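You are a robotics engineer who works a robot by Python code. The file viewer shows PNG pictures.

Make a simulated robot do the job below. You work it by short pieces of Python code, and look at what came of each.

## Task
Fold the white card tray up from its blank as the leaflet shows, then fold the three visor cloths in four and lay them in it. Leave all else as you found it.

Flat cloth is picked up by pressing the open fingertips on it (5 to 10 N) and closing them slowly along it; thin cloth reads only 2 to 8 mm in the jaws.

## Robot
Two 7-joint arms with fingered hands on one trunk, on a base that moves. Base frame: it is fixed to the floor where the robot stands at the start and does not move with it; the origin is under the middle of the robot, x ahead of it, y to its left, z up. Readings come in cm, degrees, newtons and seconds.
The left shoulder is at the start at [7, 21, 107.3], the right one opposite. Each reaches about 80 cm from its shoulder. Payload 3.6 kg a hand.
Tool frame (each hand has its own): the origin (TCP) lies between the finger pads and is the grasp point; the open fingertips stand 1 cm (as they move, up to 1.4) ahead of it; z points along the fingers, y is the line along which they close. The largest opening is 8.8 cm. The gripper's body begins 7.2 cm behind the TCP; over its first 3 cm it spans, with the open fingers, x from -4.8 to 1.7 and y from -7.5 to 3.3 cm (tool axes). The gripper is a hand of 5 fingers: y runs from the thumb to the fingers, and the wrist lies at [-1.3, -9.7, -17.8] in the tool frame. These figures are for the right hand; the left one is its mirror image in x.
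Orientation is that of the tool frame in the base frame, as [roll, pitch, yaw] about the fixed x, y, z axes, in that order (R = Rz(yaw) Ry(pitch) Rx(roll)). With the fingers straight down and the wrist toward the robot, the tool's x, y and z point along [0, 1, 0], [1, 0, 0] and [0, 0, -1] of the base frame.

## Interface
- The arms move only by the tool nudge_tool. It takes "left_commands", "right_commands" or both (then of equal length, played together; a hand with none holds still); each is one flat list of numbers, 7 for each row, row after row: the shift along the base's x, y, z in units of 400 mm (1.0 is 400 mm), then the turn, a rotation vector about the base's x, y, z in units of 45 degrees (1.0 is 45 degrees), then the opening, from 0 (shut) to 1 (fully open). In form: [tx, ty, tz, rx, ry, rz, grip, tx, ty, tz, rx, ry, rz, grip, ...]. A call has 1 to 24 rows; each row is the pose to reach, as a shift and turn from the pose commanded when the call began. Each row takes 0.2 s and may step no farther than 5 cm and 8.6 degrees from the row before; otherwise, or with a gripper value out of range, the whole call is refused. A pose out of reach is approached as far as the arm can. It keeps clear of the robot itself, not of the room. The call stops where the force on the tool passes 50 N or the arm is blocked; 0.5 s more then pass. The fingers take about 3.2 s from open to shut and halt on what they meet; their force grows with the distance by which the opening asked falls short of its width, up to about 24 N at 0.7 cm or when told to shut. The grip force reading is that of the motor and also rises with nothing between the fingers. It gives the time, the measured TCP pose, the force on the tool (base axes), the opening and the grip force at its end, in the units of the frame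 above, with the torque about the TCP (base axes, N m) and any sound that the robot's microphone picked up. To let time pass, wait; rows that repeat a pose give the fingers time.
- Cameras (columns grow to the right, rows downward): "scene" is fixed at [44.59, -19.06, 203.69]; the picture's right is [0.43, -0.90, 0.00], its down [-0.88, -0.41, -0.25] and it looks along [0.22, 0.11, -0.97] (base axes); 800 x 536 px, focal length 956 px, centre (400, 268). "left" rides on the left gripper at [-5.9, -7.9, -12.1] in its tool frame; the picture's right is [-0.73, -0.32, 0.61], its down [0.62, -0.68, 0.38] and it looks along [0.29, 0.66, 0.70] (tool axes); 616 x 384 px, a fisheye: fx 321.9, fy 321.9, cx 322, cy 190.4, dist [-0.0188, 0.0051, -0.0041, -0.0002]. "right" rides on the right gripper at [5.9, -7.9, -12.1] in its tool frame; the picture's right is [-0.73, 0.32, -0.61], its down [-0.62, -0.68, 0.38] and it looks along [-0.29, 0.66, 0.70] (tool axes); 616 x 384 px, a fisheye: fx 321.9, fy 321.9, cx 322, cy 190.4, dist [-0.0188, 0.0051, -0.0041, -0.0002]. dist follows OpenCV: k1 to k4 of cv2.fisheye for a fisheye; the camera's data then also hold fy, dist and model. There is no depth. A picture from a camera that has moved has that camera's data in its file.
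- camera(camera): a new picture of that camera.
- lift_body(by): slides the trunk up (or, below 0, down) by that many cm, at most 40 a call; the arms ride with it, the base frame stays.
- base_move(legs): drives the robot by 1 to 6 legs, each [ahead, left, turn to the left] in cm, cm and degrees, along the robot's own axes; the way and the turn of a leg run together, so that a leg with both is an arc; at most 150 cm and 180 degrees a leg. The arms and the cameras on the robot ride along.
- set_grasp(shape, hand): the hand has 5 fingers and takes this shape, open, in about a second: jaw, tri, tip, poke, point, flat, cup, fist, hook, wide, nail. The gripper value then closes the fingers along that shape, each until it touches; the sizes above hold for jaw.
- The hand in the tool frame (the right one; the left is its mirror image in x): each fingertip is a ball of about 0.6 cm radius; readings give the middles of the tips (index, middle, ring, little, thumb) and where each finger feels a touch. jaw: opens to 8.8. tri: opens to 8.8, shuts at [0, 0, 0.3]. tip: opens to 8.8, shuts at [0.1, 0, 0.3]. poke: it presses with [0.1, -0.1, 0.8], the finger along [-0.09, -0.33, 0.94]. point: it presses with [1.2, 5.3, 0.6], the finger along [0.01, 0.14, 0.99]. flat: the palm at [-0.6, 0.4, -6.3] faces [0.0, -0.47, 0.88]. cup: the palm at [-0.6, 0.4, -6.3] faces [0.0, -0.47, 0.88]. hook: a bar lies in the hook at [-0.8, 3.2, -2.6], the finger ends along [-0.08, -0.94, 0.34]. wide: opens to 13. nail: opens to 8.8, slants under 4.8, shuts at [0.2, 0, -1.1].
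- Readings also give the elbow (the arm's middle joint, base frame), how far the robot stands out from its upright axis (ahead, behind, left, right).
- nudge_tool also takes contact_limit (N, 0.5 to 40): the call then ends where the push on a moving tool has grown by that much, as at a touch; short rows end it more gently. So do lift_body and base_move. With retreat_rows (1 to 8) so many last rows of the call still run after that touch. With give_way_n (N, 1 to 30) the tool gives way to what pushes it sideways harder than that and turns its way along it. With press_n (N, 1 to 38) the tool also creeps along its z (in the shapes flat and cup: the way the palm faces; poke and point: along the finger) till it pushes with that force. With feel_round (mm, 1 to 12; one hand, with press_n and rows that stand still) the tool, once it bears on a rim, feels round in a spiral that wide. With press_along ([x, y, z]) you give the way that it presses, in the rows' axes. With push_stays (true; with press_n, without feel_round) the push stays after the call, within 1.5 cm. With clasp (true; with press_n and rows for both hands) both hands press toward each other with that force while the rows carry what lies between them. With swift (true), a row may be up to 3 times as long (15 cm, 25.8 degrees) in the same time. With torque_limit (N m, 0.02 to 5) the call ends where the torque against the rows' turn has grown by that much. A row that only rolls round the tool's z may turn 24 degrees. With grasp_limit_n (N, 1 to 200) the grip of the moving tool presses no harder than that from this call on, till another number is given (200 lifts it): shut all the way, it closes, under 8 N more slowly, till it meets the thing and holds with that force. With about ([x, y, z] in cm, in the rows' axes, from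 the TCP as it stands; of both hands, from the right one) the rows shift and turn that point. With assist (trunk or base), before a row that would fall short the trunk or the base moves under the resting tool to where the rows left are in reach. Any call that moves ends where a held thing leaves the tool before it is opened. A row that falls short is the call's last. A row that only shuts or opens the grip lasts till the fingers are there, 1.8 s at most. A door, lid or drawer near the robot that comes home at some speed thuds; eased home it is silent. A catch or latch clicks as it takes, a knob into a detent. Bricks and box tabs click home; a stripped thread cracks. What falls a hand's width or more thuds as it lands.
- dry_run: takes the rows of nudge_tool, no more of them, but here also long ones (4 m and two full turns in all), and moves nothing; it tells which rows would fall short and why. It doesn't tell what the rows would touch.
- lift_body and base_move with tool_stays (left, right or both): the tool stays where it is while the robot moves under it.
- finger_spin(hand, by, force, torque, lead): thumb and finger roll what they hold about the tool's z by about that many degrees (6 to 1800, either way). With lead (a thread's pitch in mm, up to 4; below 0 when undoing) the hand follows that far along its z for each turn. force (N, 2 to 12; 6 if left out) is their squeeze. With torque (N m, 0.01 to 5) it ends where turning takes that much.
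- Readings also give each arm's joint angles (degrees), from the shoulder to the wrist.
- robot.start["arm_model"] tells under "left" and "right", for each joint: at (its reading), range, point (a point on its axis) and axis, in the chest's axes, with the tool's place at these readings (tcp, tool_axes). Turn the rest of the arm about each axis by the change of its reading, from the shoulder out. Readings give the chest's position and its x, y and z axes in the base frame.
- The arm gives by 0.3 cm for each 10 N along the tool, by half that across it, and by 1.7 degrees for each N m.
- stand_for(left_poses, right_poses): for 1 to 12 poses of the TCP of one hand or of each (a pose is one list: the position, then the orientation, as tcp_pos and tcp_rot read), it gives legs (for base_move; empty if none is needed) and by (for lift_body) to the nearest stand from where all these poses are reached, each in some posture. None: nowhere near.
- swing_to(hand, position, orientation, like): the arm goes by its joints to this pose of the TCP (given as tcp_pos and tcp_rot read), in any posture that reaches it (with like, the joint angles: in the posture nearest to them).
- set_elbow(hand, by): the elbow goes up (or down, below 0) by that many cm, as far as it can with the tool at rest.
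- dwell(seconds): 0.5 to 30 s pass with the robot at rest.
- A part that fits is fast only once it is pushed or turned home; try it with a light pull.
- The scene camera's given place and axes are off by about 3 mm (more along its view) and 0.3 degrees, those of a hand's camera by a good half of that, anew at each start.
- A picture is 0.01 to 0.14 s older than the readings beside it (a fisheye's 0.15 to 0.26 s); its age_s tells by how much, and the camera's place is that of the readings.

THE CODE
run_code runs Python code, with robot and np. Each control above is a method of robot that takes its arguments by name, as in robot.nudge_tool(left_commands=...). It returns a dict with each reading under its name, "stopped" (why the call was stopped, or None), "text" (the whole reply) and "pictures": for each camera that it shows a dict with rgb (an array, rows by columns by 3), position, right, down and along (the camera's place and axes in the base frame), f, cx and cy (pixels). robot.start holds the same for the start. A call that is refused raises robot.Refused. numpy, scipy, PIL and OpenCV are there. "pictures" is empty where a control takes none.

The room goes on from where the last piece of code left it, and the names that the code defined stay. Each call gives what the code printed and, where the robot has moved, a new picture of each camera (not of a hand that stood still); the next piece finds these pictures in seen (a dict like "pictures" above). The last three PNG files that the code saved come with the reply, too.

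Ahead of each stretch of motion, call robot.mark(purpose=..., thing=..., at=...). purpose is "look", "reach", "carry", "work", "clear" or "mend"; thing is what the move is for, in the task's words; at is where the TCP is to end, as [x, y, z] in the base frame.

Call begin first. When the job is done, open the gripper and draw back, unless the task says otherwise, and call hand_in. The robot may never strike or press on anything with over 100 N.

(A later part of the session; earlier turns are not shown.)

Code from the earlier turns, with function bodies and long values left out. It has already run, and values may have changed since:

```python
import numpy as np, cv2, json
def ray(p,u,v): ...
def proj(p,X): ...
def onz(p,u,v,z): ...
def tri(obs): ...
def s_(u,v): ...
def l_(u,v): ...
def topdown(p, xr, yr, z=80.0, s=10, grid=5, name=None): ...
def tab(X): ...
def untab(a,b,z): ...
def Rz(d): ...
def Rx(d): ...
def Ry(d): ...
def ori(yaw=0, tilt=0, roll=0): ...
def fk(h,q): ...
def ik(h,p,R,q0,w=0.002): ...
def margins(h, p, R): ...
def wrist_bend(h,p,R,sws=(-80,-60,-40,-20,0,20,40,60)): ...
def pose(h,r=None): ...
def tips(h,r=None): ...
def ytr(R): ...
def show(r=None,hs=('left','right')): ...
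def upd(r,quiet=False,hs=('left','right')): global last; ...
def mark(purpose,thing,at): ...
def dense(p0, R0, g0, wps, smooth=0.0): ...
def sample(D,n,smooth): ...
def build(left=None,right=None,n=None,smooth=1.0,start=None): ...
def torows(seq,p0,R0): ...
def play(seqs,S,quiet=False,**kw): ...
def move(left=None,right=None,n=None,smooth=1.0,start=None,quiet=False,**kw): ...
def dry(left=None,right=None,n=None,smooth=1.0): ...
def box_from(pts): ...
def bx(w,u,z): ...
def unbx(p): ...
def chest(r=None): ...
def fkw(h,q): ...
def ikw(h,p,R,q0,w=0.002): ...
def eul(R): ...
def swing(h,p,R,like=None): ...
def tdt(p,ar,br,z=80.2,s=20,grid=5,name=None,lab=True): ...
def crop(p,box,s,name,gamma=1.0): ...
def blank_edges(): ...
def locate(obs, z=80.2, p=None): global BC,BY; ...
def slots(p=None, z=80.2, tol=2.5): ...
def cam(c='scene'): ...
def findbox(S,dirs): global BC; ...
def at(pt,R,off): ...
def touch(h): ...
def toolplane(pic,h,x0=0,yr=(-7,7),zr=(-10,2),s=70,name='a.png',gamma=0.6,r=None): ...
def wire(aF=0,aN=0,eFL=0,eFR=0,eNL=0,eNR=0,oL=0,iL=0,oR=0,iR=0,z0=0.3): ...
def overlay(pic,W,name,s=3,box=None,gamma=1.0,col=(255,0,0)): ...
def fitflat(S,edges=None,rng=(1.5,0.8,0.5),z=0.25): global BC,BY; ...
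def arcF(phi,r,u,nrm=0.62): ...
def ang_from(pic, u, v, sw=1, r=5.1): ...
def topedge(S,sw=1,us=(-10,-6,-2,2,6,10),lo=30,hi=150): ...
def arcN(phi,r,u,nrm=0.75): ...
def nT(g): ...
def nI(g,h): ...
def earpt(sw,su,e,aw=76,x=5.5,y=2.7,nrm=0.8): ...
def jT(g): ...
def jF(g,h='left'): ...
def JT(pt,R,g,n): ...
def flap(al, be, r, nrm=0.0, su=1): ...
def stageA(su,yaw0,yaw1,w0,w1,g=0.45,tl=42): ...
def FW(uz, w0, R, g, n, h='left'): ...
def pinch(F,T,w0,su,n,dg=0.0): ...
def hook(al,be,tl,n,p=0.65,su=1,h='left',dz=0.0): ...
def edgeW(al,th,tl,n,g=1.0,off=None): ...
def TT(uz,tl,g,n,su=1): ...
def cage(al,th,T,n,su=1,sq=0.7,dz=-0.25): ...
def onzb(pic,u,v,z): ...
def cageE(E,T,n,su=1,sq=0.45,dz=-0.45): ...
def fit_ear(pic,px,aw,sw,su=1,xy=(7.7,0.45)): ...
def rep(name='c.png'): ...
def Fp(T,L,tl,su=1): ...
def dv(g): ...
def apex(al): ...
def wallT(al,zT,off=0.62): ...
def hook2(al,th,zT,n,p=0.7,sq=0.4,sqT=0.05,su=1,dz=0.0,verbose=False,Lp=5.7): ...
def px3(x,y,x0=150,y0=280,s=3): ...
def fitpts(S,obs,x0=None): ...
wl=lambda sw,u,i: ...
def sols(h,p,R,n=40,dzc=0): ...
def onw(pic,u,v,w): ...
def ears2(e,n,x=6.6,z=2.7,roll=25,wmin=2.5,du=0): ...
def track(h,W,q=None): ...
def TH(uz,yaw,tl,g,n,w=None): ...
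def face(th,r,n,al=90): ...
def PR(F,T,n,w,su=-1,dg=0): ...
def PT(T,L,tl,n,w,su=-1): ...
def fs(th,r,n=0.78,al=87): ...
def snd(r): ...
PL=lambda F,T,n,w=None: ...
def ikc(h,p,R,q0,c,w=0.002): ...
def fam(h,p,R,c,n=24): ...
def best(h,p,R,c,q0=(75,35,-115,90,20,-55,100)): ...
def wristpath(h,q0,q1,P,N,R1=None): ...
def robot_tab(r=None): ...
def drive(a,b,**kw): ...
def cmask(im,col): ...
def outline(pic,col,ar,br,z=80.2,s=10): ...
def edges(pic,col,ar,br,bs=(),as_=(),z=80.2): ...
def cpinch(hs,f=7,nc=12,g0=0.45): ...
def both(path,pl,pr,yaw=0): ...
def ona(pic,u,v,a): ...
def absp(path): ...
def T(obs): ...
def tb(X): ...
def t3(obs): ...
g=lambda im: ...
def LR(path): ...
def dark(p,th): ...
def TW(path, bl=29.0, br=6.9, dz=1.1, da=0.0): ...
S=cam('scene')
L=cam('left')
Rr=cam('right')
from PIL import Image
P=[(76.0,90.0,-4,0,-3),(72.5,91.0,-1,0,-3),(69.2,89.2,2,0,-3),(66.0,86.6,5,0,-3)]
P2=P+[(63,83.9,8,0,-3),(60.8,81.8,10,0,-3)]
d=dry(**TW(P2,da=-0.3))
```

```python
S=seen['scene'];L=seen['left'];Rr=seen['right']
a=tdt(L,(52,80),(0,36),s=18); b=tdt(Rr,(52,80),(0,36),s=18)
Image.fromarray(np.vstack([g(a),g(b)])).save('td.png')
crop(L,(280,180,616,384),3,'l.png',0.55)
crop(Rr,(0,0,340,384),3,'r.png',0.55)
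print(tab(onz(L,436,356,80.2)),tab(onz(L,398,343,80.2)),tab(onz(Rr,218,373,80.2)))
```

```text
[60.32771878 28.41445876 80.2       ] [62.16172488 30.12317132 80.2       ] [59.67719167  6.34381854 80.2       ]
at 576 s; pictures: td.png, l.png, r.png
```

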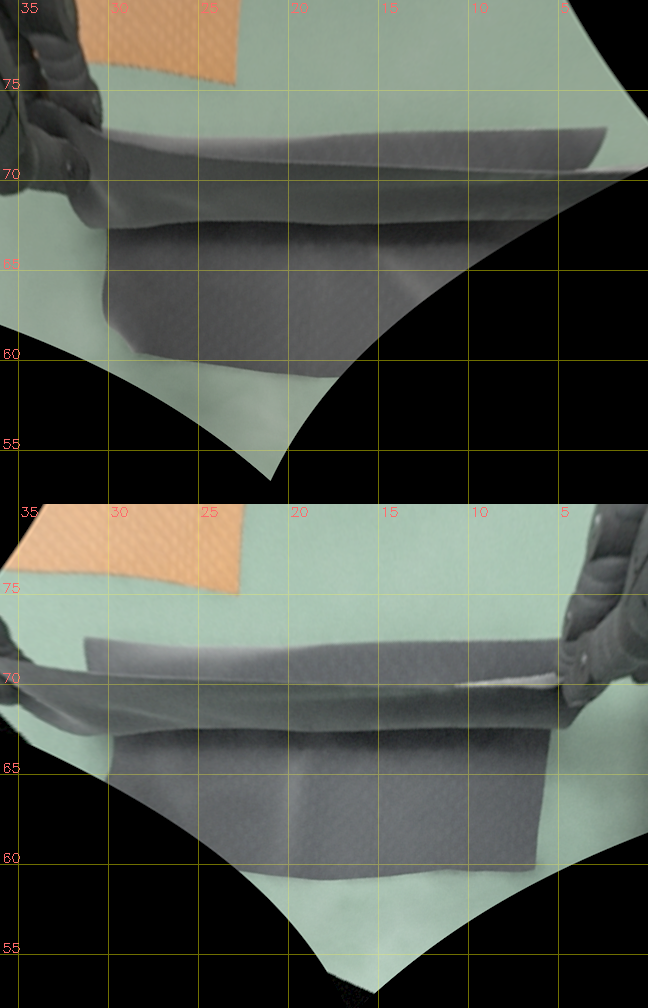

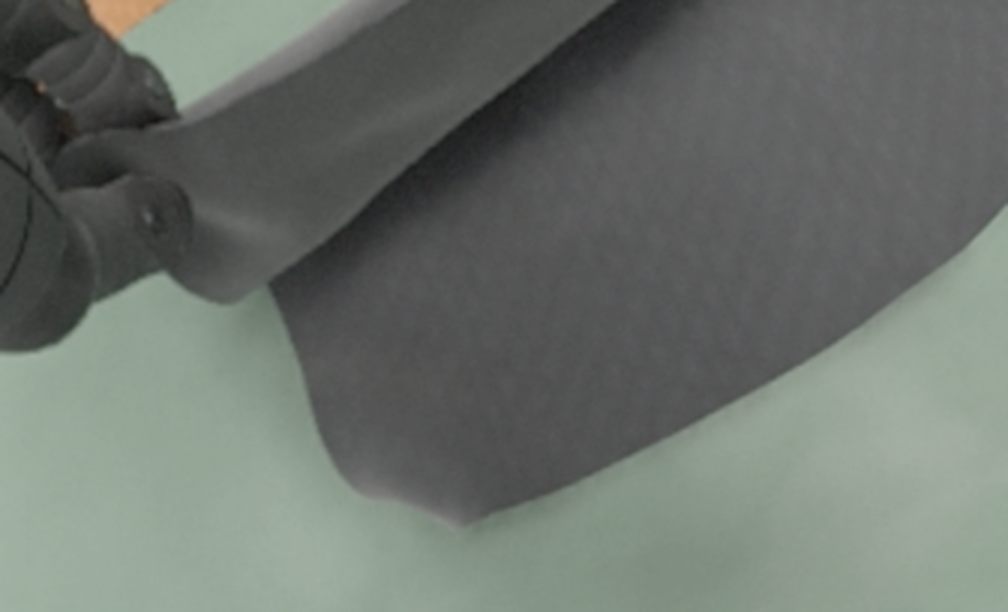

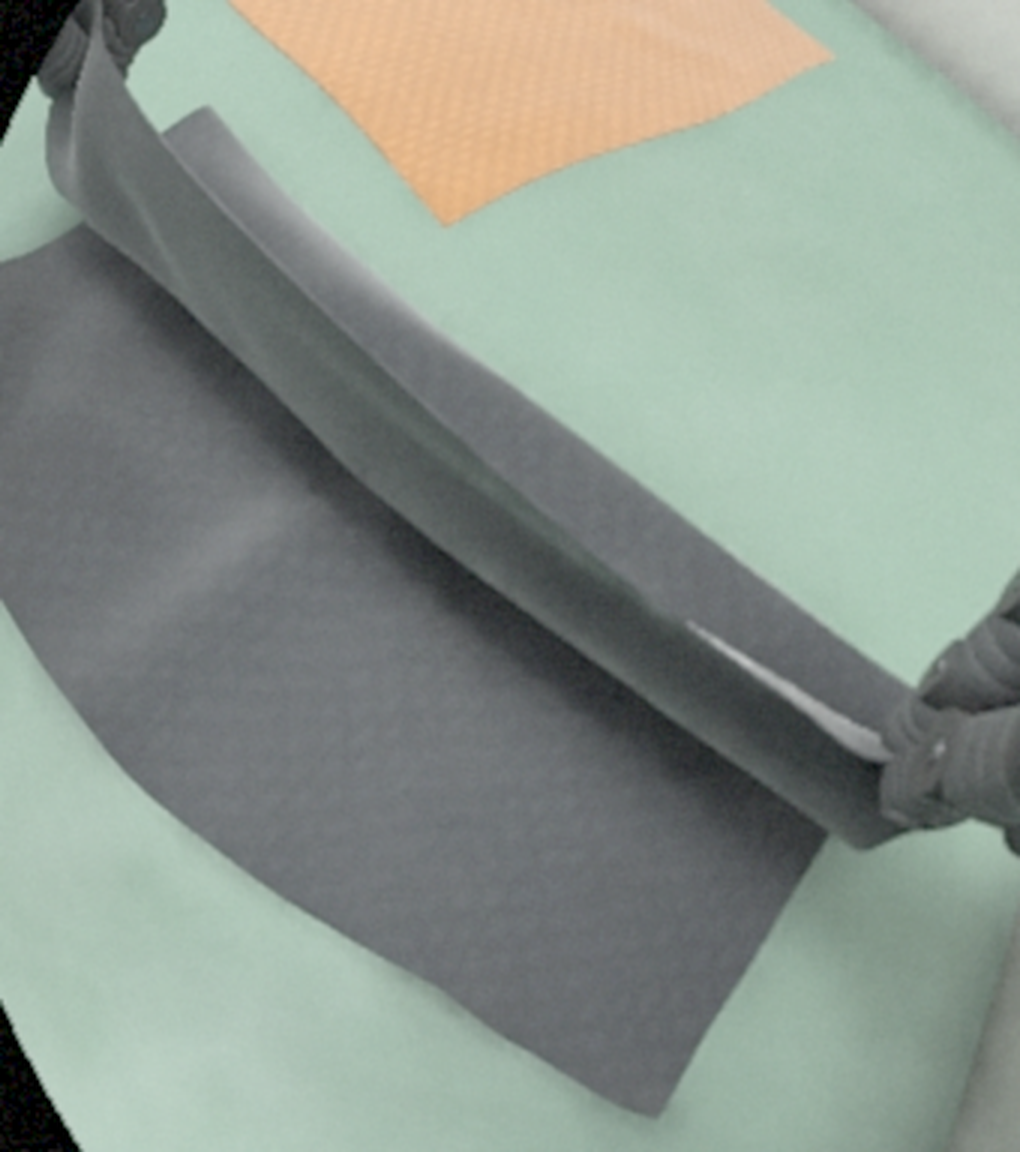

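```python
ims=[]
for z in (81.2,82.2):
    ims.append(np.hstack([g(tdt(p,(62,76),(8,24),z=z,s=20,grid=2)) for p in (S,L,Rr)]))
Image.fromarray(np.vstack(ims)).save('td.png')
print(tab(np.array(L['position'])),tab(np.array(Rr['position'])),tab(np.array(S['position'])))
```

```text
[57.06161332 23.57045366 97.68      ] [56.81423332 12.33937165 98.7       ] [ 35.03279288 -33.52991385 203.69      ]
at 576 s; pictures: td.png
```

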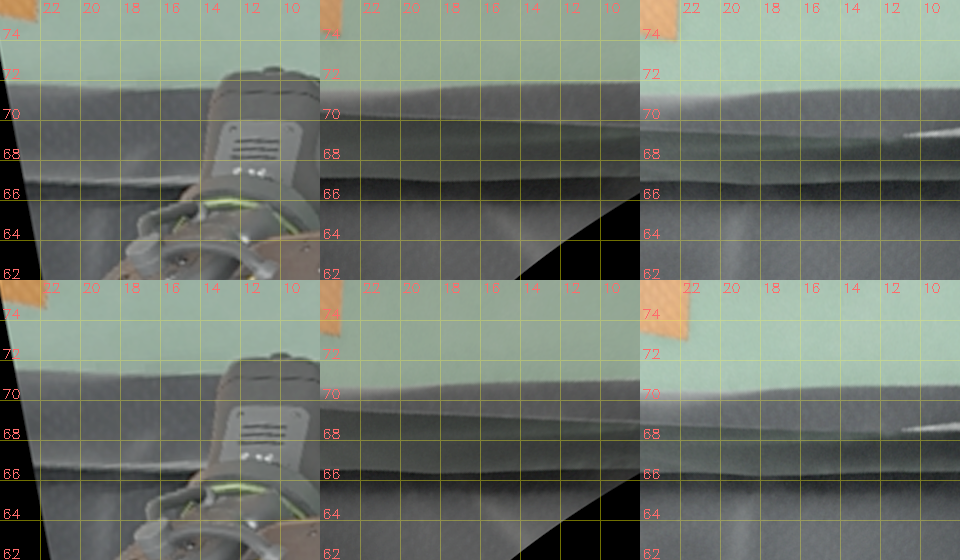

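```python
def T2(rows):
    # rows: (aL,zL,aR,zR,tilt,g,n,bl,br)
    return dict(left=[(np.array([r[0],r[7],r[1]]),ori(0,r[4],-2),r[5],r[6]) for r in rows],right=[(np.array([r[2],r[8],r[3]]),ori(0,r[4],2),r[5],r[6]) for r in rows])
rows=[(63.6,84.2,62.8,84.8,12,0,-3,29.0,6.9),(61.6,82.1,60.4,82.1,20,0,-4,29.0,6.85)]
d=dry(**T2(rows)); print(d['text'][:100])
r=move(**T2(rows))
for h in('left','right'): print(np.round(tips(h),1).tolist())
```

```text
7 rows: every row is in reach
left fingertips at the last pose, as now bent (base frame): [[48.3, 48.5, 82.0], [47.7, 49.9, 82.0], [46.8, 51.0, 82.0], [46.2, 52.1, 83.0], [47.4, 48.8, 82.0]]
right fingertips at the last pose, as now bent (base frame): [[54.2, 28.0, 81.9], [54.6, 26.9, 81.8], [54.8, 25.4, 82.0], [55.1, 24.1, 83.0], [53.9, 27.4, 81.6]]
every row is in reach
left fingertips at the last pose, as now bent (base frame): [[48.3, 48.5, 82.0
t 578.8 stopped None | robot [9.37, 11.51, 20.6] chest z 122.2
  * left joints allow a turn about the tool's z of [320.0, -30.0]
  * right joints allow a turn about the tool's z of [30.0, -360.0]
  left [61.59 28.99 82.07] [ 0.1 20.2 -1.8] F [ 0.9 -1.7 -1.3] w 0.19 gf 12.1 elb [ 37.  52. 113.] q [67, 55, -118, 114, -16, -59, 115]
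  right [60.44  6.85 82.15] [ 0.  20.1  2. ] F [-1.6  0.6  1.2] w 0.0 gf 12.3 elb [ 50. -15. 116.] q [83, 6, -138, 105, 12, -81, 138]
[[62.3, 28.4, 82.1], [62.1, 29.8, 82.0], [61.7, 31.3, 82.0], [61.5, 32.5, 83.0], [61.4, 29.1, 82.0]]
[[60.6, 7.1, 81.9], [60.7, 6.0, 81.8], [60.3, 4.6, 82.0], [60.1, 3.2, 82.9], [60.2, 6.7, 81.7]]
at 579 s; pictures: scene, right, left
```

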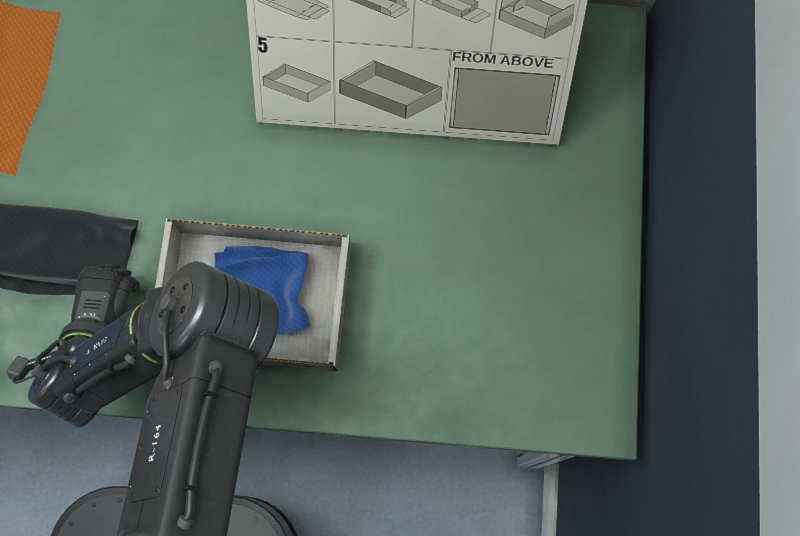

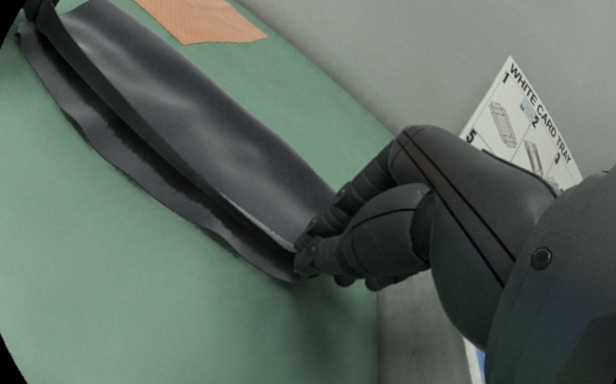

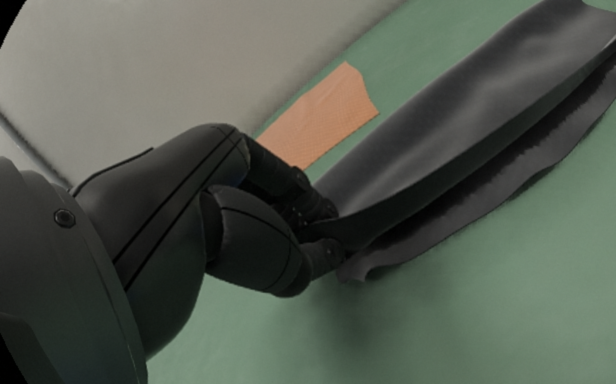

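```python
show()
S=cam('scene');L=cam('left');Rr=cam('right')
Image.fromarray(np.vstack([g(tdt(p,(54,76),(0,36),z=80.5,s=20)) for p in (S,L,Rr)])).save('td.png')
crop(L,(260,120,616,330),3,'l.png',0.55)
crop(Rr,(0,0,380,330),3,'r.png',0.55)
```

```text
t 578.8 stopped None | robot [9.37, 11.51, 20.6] chest z 122.2
  * left joints allow a turn about the tool's z of [320.0, -30.0]
  * right joints allow a turn about the tool's z of [30.0, -360.0]
  left [61.59 28.99 82.07] [ 0.1 20.2 -1.8] F [ 0.9 -1.7 -1.3] w 0.19 gf 12.1 elb [ 37.  52. 113.] q [67, 55, -118, 114, -16, -59, 115]
  right [60.44  6.85 82.15] [ 0.  20.1  2. ] F [-1.6  0.6  1.2] w 0.0 gf 12.3 elb [ 50. -15. 116.] q [83, 6, -138, 105, 12, -81, 138]
at 579 s; pictures: td.png, l.png, r.png
```

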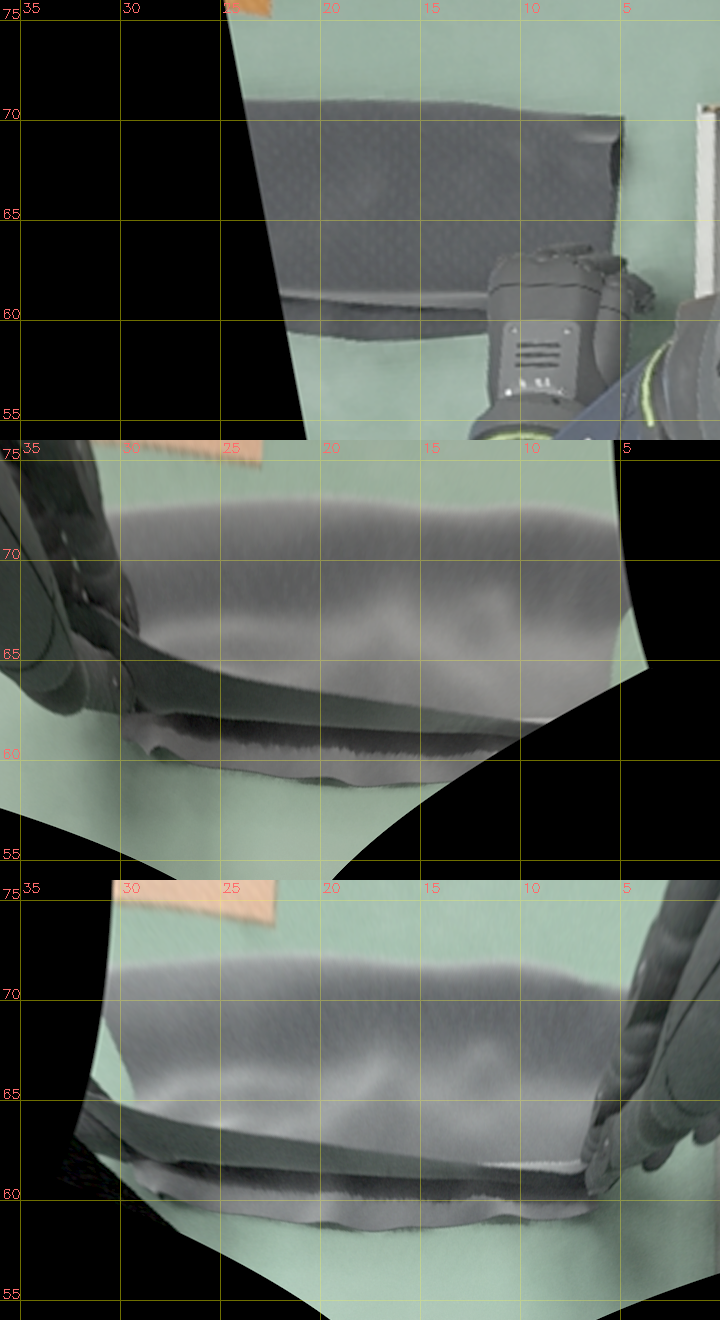

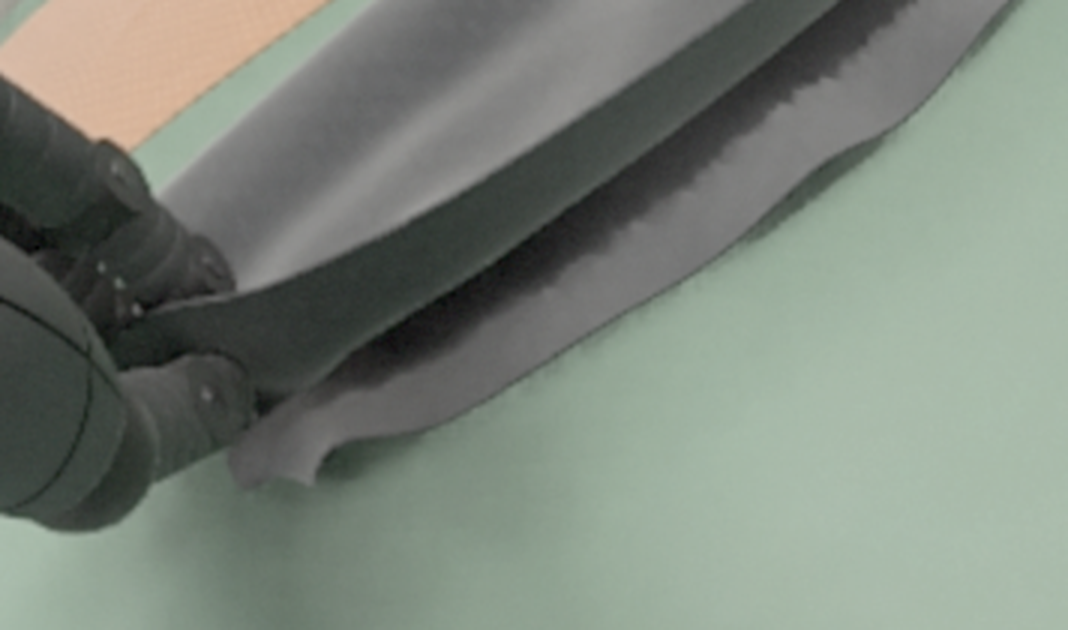

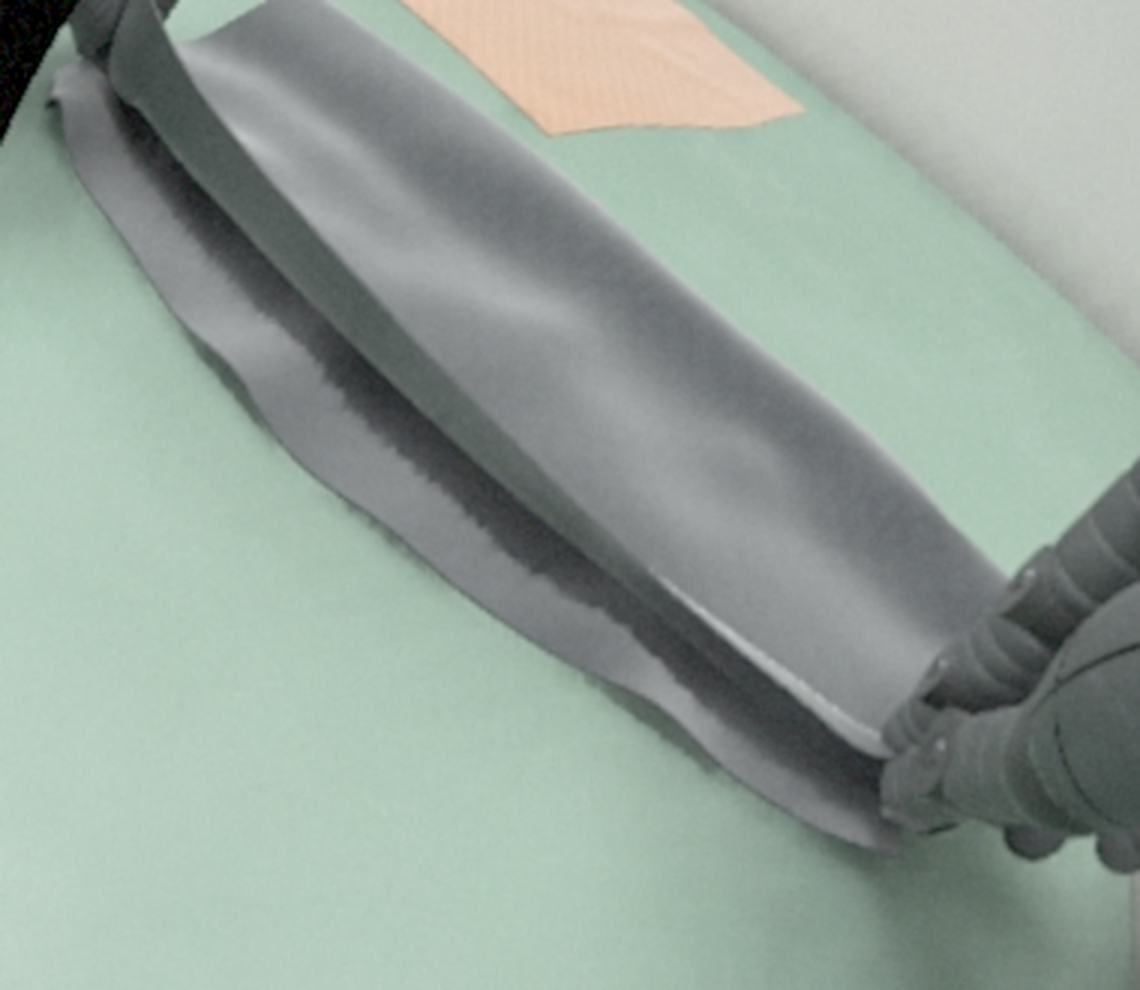

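```python
rows=[(61.3,82.0,60.2,82.0,16,0.15,-3,29.0,6.85),(60.6,81.85,59.7,81.85,10,0.28,-3,29.0,6.85),(58.8,81.7,58.2,81.7,4,0.3,-4,29.0,6.85),(57.2,82.1,56.8,82.1,2,0.35,-3,29.0,6.9),(56.2,85.0,56.0,85.0,0,0.45,-3,28.8,7.2),(56.5,89.0,56.5,89.0,0,0.45,-2,28.5,8)]
d=dry(**T2(rows)); print(d['text'][:40])
mark('clear','black visor cloth',(56.5,8,89))
if d['text'].startswith('every'):
    r=move(**T2(rows))
    print(r['stopped'])
```

```text
18 rows: every row is in reach
left fingertips at the last pose, as now bent (base frame): [[43.6, 46.2, 88.7], [43.0, 47.6, 88.7], [42.2, 48.8, 88.9], [41.9, 50.0, 89.8], [42.8, 46.5, 89.0]]
right fingertips at the last pose, as now bent (base frame): [[50.0, 27.7, 88.7], [50.4, 26.5, 88.6], [50.6, 25.1, 88.9], [51.3, 23.9, 89.9], [49.6, 27.0, 88.6]]
every row is in reach
left fingertips at
t 583.2 stopped None | robot [9.37, 11.5, 20.6] chest z 121.71
  * left joints allow a turn about the tool's z of [40.0, -90.0]
  * right joints allow a turn about the tool's z of [100.0, -260.0]
  left [56.47 28.56 89.02] [-0.2 -0.  -2.3] F [-0.3  0.  -1.6] w 3.91 gf 0.1 elb [ 36.  54. 120.] q [90, 63, -123, 130, 25, -58, 94]
  right [56.47  7.98 89.  ] [-0.2 -0.2  1.7] F [-0.6 -0.4 -0.3] w 3.88 gf 0.0 elb [ 50. -19. 122.] q [93, 14, -122, 117, 40, -74, 121]
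None
at 583 s; pictures: scene, right, left
```

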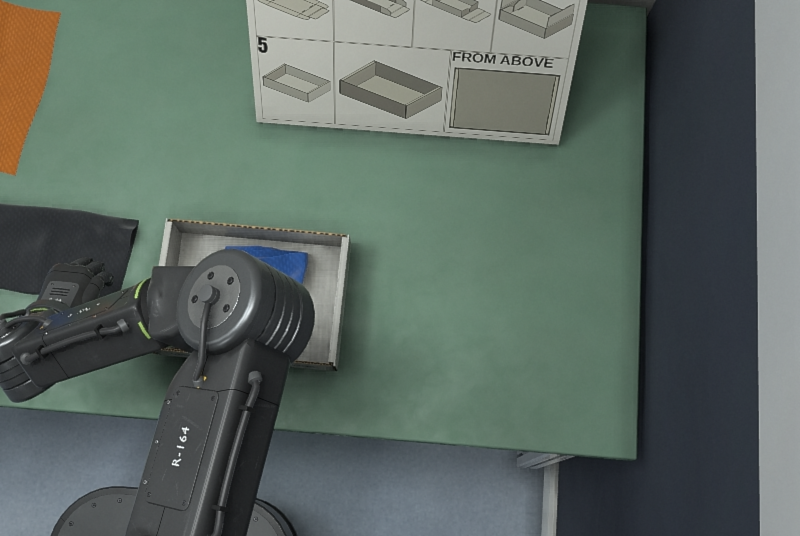

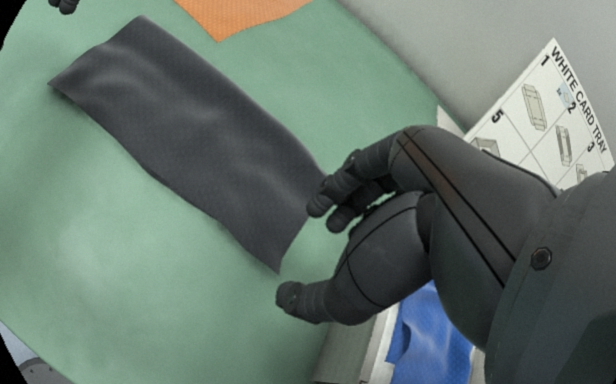

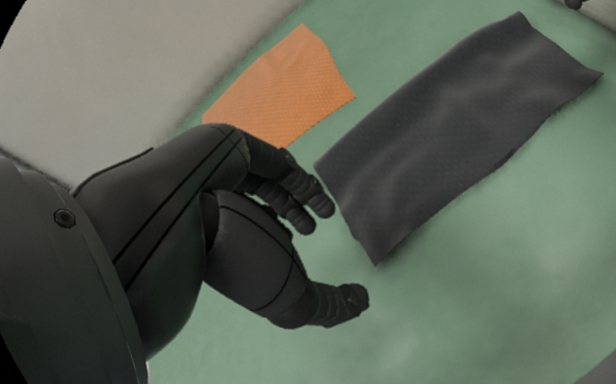

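```python
S=seen['scene'];L=seen['left'];Rr=seen['right']
Image.fromarray(np.vstack([g(tdt(p,(54,76),(0,36),z=80.7,s=22)) for p in (S,L,Rr)])).save('td.png')
crop(L,(290,0,616,290),3,'l.png',0.55)
crop(Rr,(20,0,350,290),3,'r.png',0.55)
print(t3([(L,376,267),(Rr,49,84)]),t3([(L,314,165),(Rr,141,16)]),t3([(L,603,74),(Rr,279,274)]))
```

```text
(array([58.74, 29.75, 79.97]), [0.03, 0.03]) (array([70.24, 30.13, 81.09]), [0.22, 0.22]) (array([58.1 ,  6.11, 81.35]), [0.02, 0.02])
at 583 s; pictures: td.png, l.png, r.png
```

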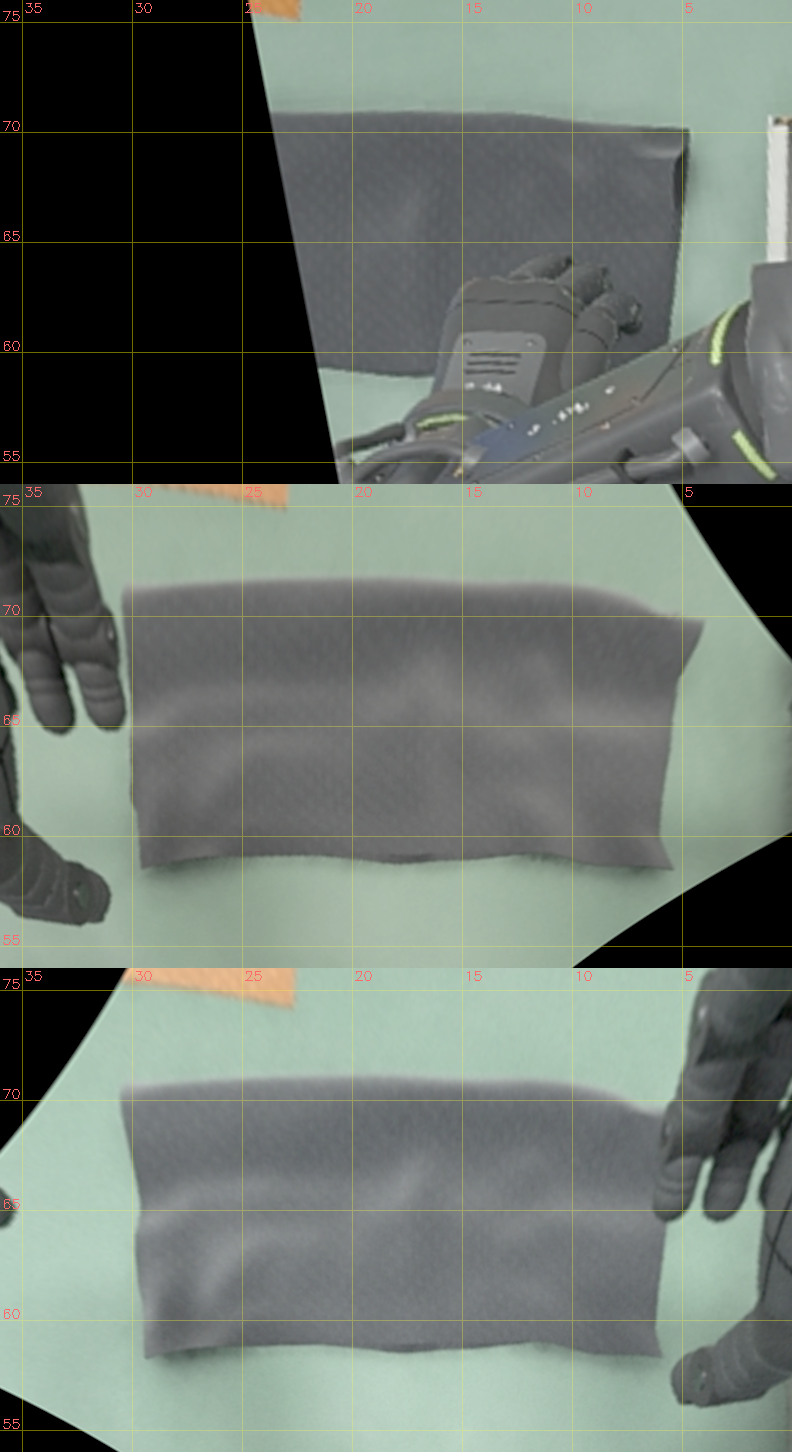

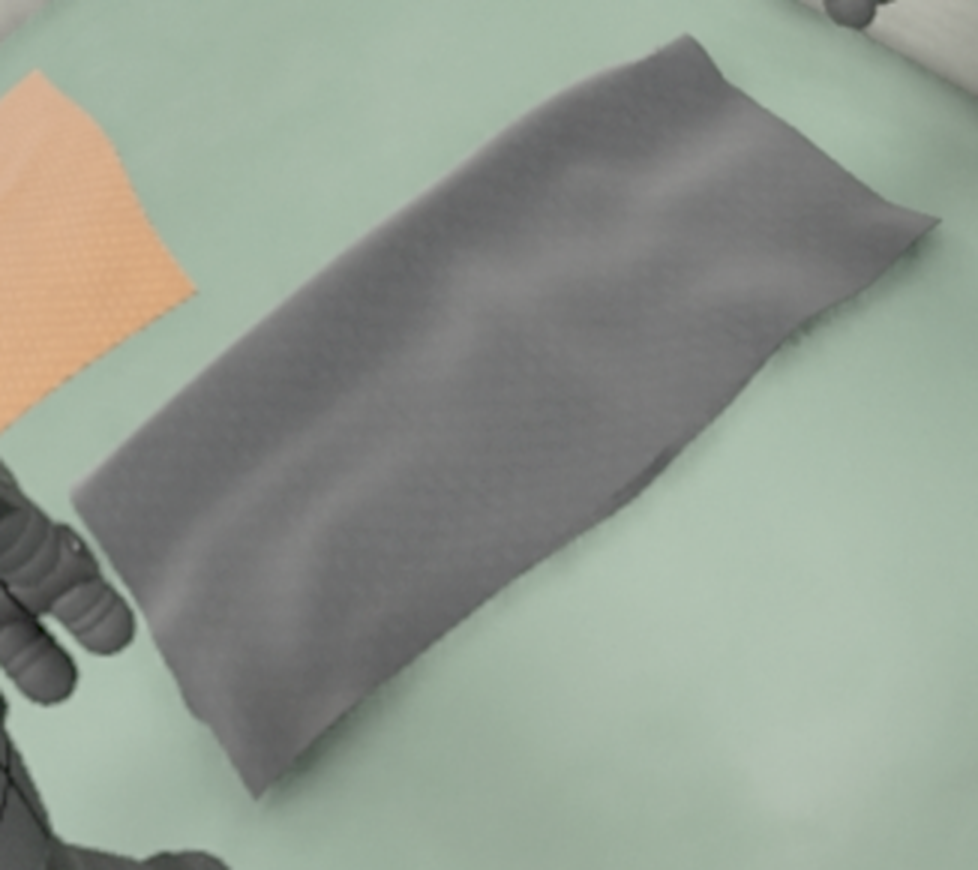

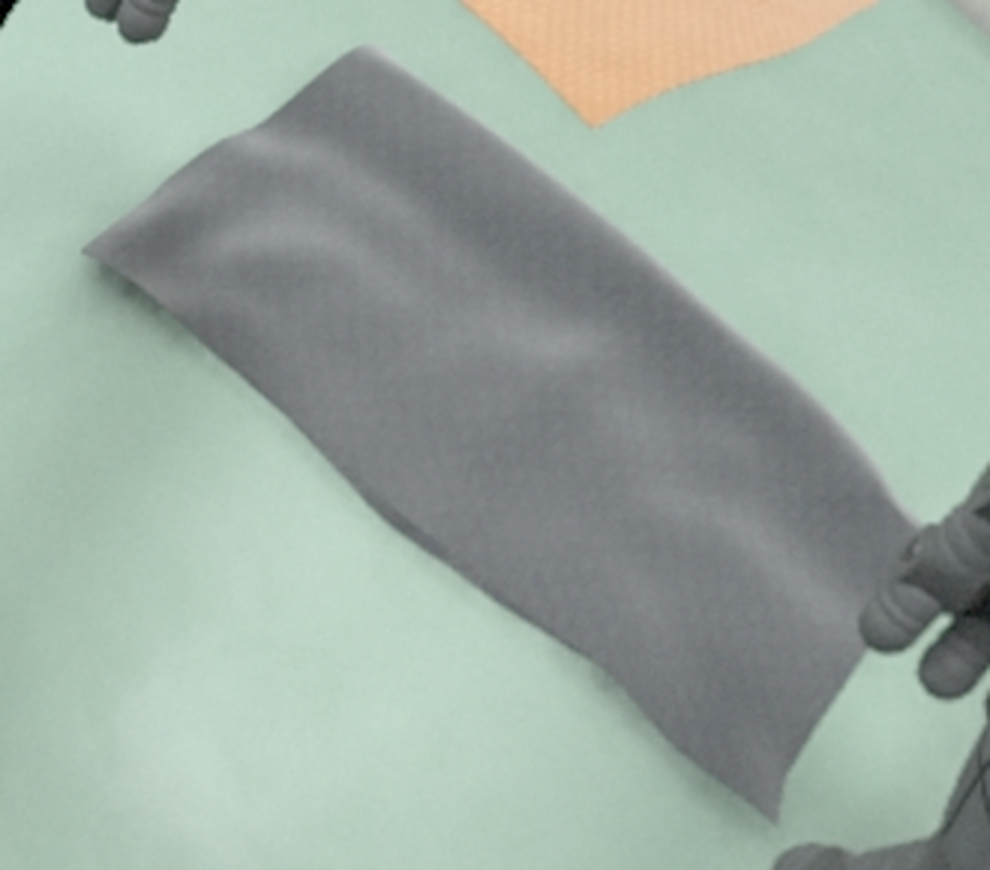

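```python
am=robot.start['arm_model']
print(chest()[0].round(1),chest()[1].round(2))
q90=(86,18,-122,79,-50,28,123)
c0=chest()[0]; off=c0[:2]-robot_tab()[0]
for (ra,rb,cz) in [(12.8,7.5,122),(13,0,122),(13,-5,122),(16,-5,128),(13,-5,128)]:
    c=np.r_[np.array([ra,rb])+off,cz]
    print('stand',ra,rb,cz)
    for nm,(an,af,b,z) in dict(pinch=(61.3,68.8,8.3,81.4),top=(57,64.5,-19,105),mid=(57,64.5,-6.5,93),end=(57,64.5,-17,83.5)).items():
        print('  ',nm,'Rnear',best('right',(an,b,z),ori(90,0,-10),c,q90),'Lfar',best('left',(af,b,z),ori(-90,0,5),c,q90))
        print('  ',nm,'Lnear',best('left',(an,b,z),ori(-90,0,10),c,q90),'Rfar',best('right',(af,b,z),ori(90,0,-5),c,q90))
```

```text
[ 13.3   7.4 121.7] [[ 1. -0.  0.]
 [ 0.  1.  0.]
 [-0. -0.  1.]]
stand 12.8 7.5 122
   pinch Rnear ([82, 22, -122, 88, -84, 17, 146], 0.0) Lfar ([77, 16, -115, 61, -48, 34, 107], 0.0)
   pinch Lnear ([82, 24, -122, 89, -82, 17, 142], 0.0) Rfar ([77, 13, -115, 59, -48, 34, 108], 0.0)
   top Rnear ([119, 76, -122, 112, -55, 58, 111], 0.0) Lfar ([91, -21, -91, 40, -72, 56, 145], 0.0)
   top Lnear ([119, -20, -124, 73, -39, 25, 154], 0.0) Rfar ([114, 59, -124, 89, -41, 62, 101], 0.0)
   mid Rnear ([98, 56, -122, 115, -75, 30, 131], 0.0) Lfar ([92, 2, -115, 71, -60, 32, 142], 0.0)
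   mid Lnear ([114, -9, -140, 95, -41, 1, 148], 0.0) Rfar ([96, 44, -120, 92, -50, 39, 111], 0.0)
   end Rnear ([84, 63, -122, 100, -54, 30, 91], 0.0) Lfar ([65, -22, -90, 29, -85, 43, 128], 1.1)
   end Lnear ([48, -13, -73, 62, -131, 53, 153], 0.0) Rfar ([79, 50, -114, 77, -44, 44, 86], 0.0)
stand 13 0 122
   pinch Rnear ([82, 9, -123, 80, -87, 17, 156], 0.0) Lfar ([77, 26, -114, 65, -46, 37, 100], 0.0)
   pinch Lnear ([82, 36, -122, 93, -71, 19, 123], 0.0) Rfar ([74, 2, -112, 49, -53, 36, 114], 0.0)
   top Rnear ([115, 67, -118, 118, -61, 49, 125], 0.0) Lfar ([100, -4, -104, 66, -61, 46, 149], 0.0)
   top Lnear ([125, -9, -128, 90, -37, 17, 151], 0.0) Rfar ([110, 53, -117, 95, -47, 55, 113], 0.0)
   mid Rnear ([98, 43, -122, 115, -89, 25, 153], 0.0) Lfar ([97, 13, -122, 83, -53, 28, 135], 0.0)
   mid Lnear ([99, 18, -122, 106, 78, -22, 2], 0.0) Rfar ([98, 34, -122, 92, -52, 32, 121], 0.0)
   end Rnear ([84, 55, -122, 105, -71, 23, 114], 0.0) Lfar ([66, -5, -94, 52, -87, 42, 137], 0.0)
   end Lnear ([42, 1, -68, 80, -133, 59, 151], 0.0) Rfar ([81, 44, -117, 82, -48, 36, 97], 0.0)
stand 13 -5 122
   pinch Rnear ([54, 6, -81, 73, -116, 46, 148], 0.0) Lfar ([76, 32, -112, 66, -45, 40, 94], 0.0)
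   pinch Lnear ([82, 43, -122, 93, -61, 22, 109], 0.0) Rfar ([66, -8, -93, 35, -73, 44, 116], 0.0)
   top Rnear ([118, 58, -122, 120, -62, 42, 133], 0.0) Lfar ([109, 3, -116, 76, -46, 37, 141], 0.0)
   top Lnear ([127, -1, -130, 99, -39, 15, 150], 0.0) Rfar ([111, 47, -117, 97, -48, 50, 119], 0.0)
   mid Rnear ([57, 37, -72, 113, -110, 59, 155], 0.0) Lfar ([97, 21, -122, 88, -54, 29, 131], 0.0)
   mid Lnear ([56, 32, -71, 111, -113, 61, 158], 0.0) Rfar ([98, 26, -122, 90, -53, 30, 127], 0.0)
   end Rnear ([84, 48, -122, 106, -84, 20, 133], 0.0) Lfar ([79, 2, -117, 64, -62, 28, 133], 0.0)
   end Lnear ([42, 10, -68, 89, -130, 59, 151], 0.0) Rfar ([83, 38, -119, 83, -50, 32, 105], 0.0)
stand 16 -5 128
   pinch Rnear ([48, 6, -84, 69, -120, 40, 147], 0.0) Lfar ([68, 32, -111, 65, -46, 35, 90], 0.0)
   pinch Lnear ([73, 42, -122, 90, -62, 16, 105], 0.0) Rfar ([58, -9, -93, 33, -75, 39, 113], 0.0)
   top Rnear ([108, 62, -122, 126, -77, 36, 139], 0.0) Lfar ([106, 2, -122, 84, -51, 27, 147], 0.0)
   top Lnear ([127, -9, -137, 105, -33, 1, 147], 0.0) Rfar ([107, 50, -122, 104, -53, 41, 120], 0.0)
   mid Rnear ([42, 36, -66, 114, -120, 59, 152], 0.0) Lfar ([90, 22, -122, 90, -68, 23, 139], 0.0)
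   mid Lnear ([89, 27, -123, 111, 58, -23, 9], 0.0) Rfar ([90, 27, -122, 93, -66, 24, 134], 0.0)
   end Rnear ([74, 46, -122, 103, -97, 15, 139], 0.0) Lfar ([71, 2, -116, 62, -72, 24, 136], 0.0)
   end Lnear ([33, 9, -67, 86, -137, 55, 147], 0.0) Rfar ([75, 37, -119, 82, -52, 26, 102], 0.0)
stand 13 -5 128
   pinch Rnear ([63, 1, -108, 61, -93, 25, 144], 0.0) Lfar ([67, 26, -108, 52, -42, 42, 85], 0.0)
   pinch Lnear ([71, 39, -118, 83, -55, 21, 98], 0.0) Rfar ([59, -18, -92, 12, -63, 44, 97], 1.1)
   top Rnear ([108, 58, -122, 119, -70, 36, 133], 0.0) Lfar ([102, 2, -118, 75, -51, 33, 141], 0.0)
   top Lnear ([121, -5, -135, 98, -41, 7, 149], 0.0) Rfar ([104, 46, -120, 96, -49, 44, 116], 0.0)
   mid Rnear ([47, 35, -69, 107, -115, 56, 148], 0.0) Lfar ([89, 19, -122, 82, -55, 26, 127], 0.0)
   mid Lnear ([89, 26, -122, 105, 71, -21, -4], 0.0) Rfar ([89, 24, -122, 84, -54, 27, 123], 0.0)
   end Rnear ([75, 43, -122, 97, -79, 15, 123], 0.0) Lfar ([63, 0, -100, 51, -78, 35, 126], 0.0)
   end Lnear ([41, 9, -74, 79, -128, 49, 147], 0.0) Rfar ([73, 34, -115, 73, -49, 31, 97], 0.0)
at 583 s; pictures: none, as the robot has not moved
```

```python
for (ra,rb,cz) in [(12.8,7.5,122),(12.8,3,122),(12.8,0,122),(12.8,-4,122),(12.8,0,116)]:
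    c=np.r_[np.array([ra,rb])+off,cz]
    print('stand',ra,rb,cz)
    for nm,(an,af,b,z,t) in dict(pinch=(60.8,68.5,17.8,81.4,0),top=(58,65.7,8,98.5,0),land=(55.6,63.3,-3.5,92,5),end=(55.6,63.3,-13,83.3,22),out=(55.6,63.3,-17.5,88,0)).items():
        print('  ',nm,'Rnear',best('right',(an,b,z),ori(90,t,-6),c,q90),'Lfar',best('left',(af,b,z),ori(-90,-t,0),c,q90))
        if nm in('pinch','end'): print('        ','Lnear',best('left',(an,b,z),ori(-90,-t,6),c,q90),'Rfar',best('right',(af,b,z),ori(90,t,0),c,q90))
Image.fromarray(np.vstack([g(tdt(p,(48,73),(-26,3),z=81.2,s=22)) for p in (S,Rr)])).save('td.png')
```

```text
stand 12.8 7.5 122
   pinch Rnear ([81, 5, -122, 75, -73, 20, 146], 0.0) Lfar ([76, 26, -112, 60, -43, 45, 97], 0.0)
         Lnear ([82, 38, -122, 91, -59, 24, 113], 0.0) Rfar ([66, -5, -94, 35, -66, 49, 113], 0.0)
   top Rnear ([110, 27, -125, 109, -66, 24, 151], 0.0) Lfar ([101, 24, -117, 84, -45, 42, 126], 0.0)
   land Rnear ([95, 53, -122, 114, -68, 26, 127], 0.0) Lfar ([95, 2, -121, 72, -51, 35, 139], 0.0)
   end Rnear ([61, 63, -100, 91, -25, 42, 64], 0.0) Lfar ([67, -22, -90, 34, -101, 62, 145], 2.8)
         Lnear ([64, -18, -93, 55, -115, 65, 163], 0.0) Rfar ([72, 46, -112, 65, -12, 57, 63], 0.0)
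   out Rnear ([91, 68, -122, 105, -57, 38, 99], 0.0) Lfar ([70, -22, -90, 32, -80, 49, 133], 0.5)
stand 12.8 3 122
   pinch Rnear ([75, 0, -114, 67, -81, 26, 149], 0.0) Lfar ([76, 31, -112, 59, -41, 48, 92], 0.0)
         Lnear ([81, 44, -121, 90, -54, 27, 103], 0.0) Rfar ([65, -19, -92, 13, -63, 52, 105], 0.5)
   top Rnear ([113, 16, -129, 105, -59, 19, 151], 0.0) Lfar ([101, 30, -117, 86, -45, 44, 122], 0.0)
   land Rnear ([95, 45, -122, 114, -76, 23, 141], 0.0) Lfar ([96, 9, -122, 79, -52, 34, 137], 0.0)
   end Rnear ([59, 59, -98, 95, -30, 36, 70], 0.0) Lfar ([71, -22, -102, 29, -84, 60, 139], 0.1)
         Lnear ([63, -8, -92, 69, -117, 67, 166], 0.0) Rfar ([64, 45, -97, 69, -27, 53, 73], 0.0)
   out Rnear ([91, 63, -122, 109, -63, 33, 110], 0.0) Lfar ([71, -11, -92, 48, -81, 48, 139], 0.0)
stand 12.8 0 122
   pinch Rnear ([62, -3, -93, 60, -100, 40, 147], 0.0) Lfar ([75, 33, -111, 58, -40, 50, 89], 0.0)
         Lnear ([80, 48, -119, 89, -52, 30, 98], 0.0) Rfar ([65, -22, -91, 13, -66, 50, 108], 1.6)
   top Rnear ([114, 10, -130, 101, -54, 17, 151], 0.0) Lfar ([101, 35, -117, 87, -45, 46, 119], 0.0)
   land Rnear ([96, 39, -123, 113, -81, 20, 149], 0.0) Lfar ([97, 14, -122, 82, -53, 35, 136], 0.0)
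   end Rnear ([59, 57, -97, 97, -34, 32, 75], 0.0) Lfar ([73, -13, -104, 43, -86, 59, 145], 0.0)
         Lnear ([95, -16, -136, 76, -72, 31, 171], 0.1) Rfar ([64, 43, -97, 71, -29, 49, 76], 0.0)
   out Rnear ([90, 59, -122, 110, -68, 31, 118], 0.0) Lfar ([72, -4, -94, 56, -81, 47, 141], 0.0)
stand 12.8 -4 122
   pinch Rnear ([61, -12, -92, 49, -98, 40, 143], 0.0) Lfar ([74, 36, -110, 55, -39, 54, 84], 0.0)
         Lnear ([79, 52, -117, 87, -49, 34, 91], 0.0) Rfar ([65, -22, -90, 19, -72, 46, 115], 3.5)
   top Rnear ([114, 3, -130, 96, -48, 16, 150], 0.0) Lfar ([101, 40, -117, 87, -45, 49, 115], 0.0)
   land Rnear ([98, 31, -125, 111, -86, 17, 160], 0.1) Lfar ([97, 21, -122, 86, -54, 36, 133], 0.0)
   end Rnear ([59, 52, -98, 98, -39, 27, 82], 0.0) Lfar ([75, -4, -105, 55, -86, 57, 148], 0.0)
         Lnear ([63, 6, -91, 84, -119, 68, 168], 0.0) Rfar ([63, 39, -97, 73, -31, 45, 80], 0.0)
   out Rnear ([90, 53, -122, 111, -75, 28, 129], 0.0) Lfar ([83, 2, -112, 65, -61, 36, 137], 0.0)
stand 12.8 0 116
   pinch Rnear ([88, -6, -122, 70, -66, 23, 151], 0.0) Lfar ([84, 38, -114, 68, -42, 51, 96], 0.0)
         Lnear ([90, 51, -122, 97, -54, 33, 105], 0.0) Rfar ([72, -19, -92, 20, -66, 54, 116], 0.1)
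   top Rnear ([120, 13, -125, 102, -48, 23, 149], 0.0) Lfar ([107, 35, -116, 88, -43, 51, 123], 0.0)
   land Rnear ([106, 40, -123, 117, -72, 24, 148], 0.0) Lfar ([105, 15, -122, 86, -48, 38, 137], 0.0)
   end Rnear ([70, 61, -103, 105, -36, 31, 84], 0.0) Lfar ([84, -10, -109, 53, -76, 59, 150], 0.0)
         Lnear ([104, -14, -132, 82, -68, 34, 171], 0.1) Rfar ([72, 48, -99, 81, -30, 48, 84], 0.0)
   out Rnear ([100, 62, -122, 115, -67, 37, 122], 0.0) Lfar ([80, -2, -95, 63, -77, 48, 147], 0.0)
at 583 s; pictures: td.png
```

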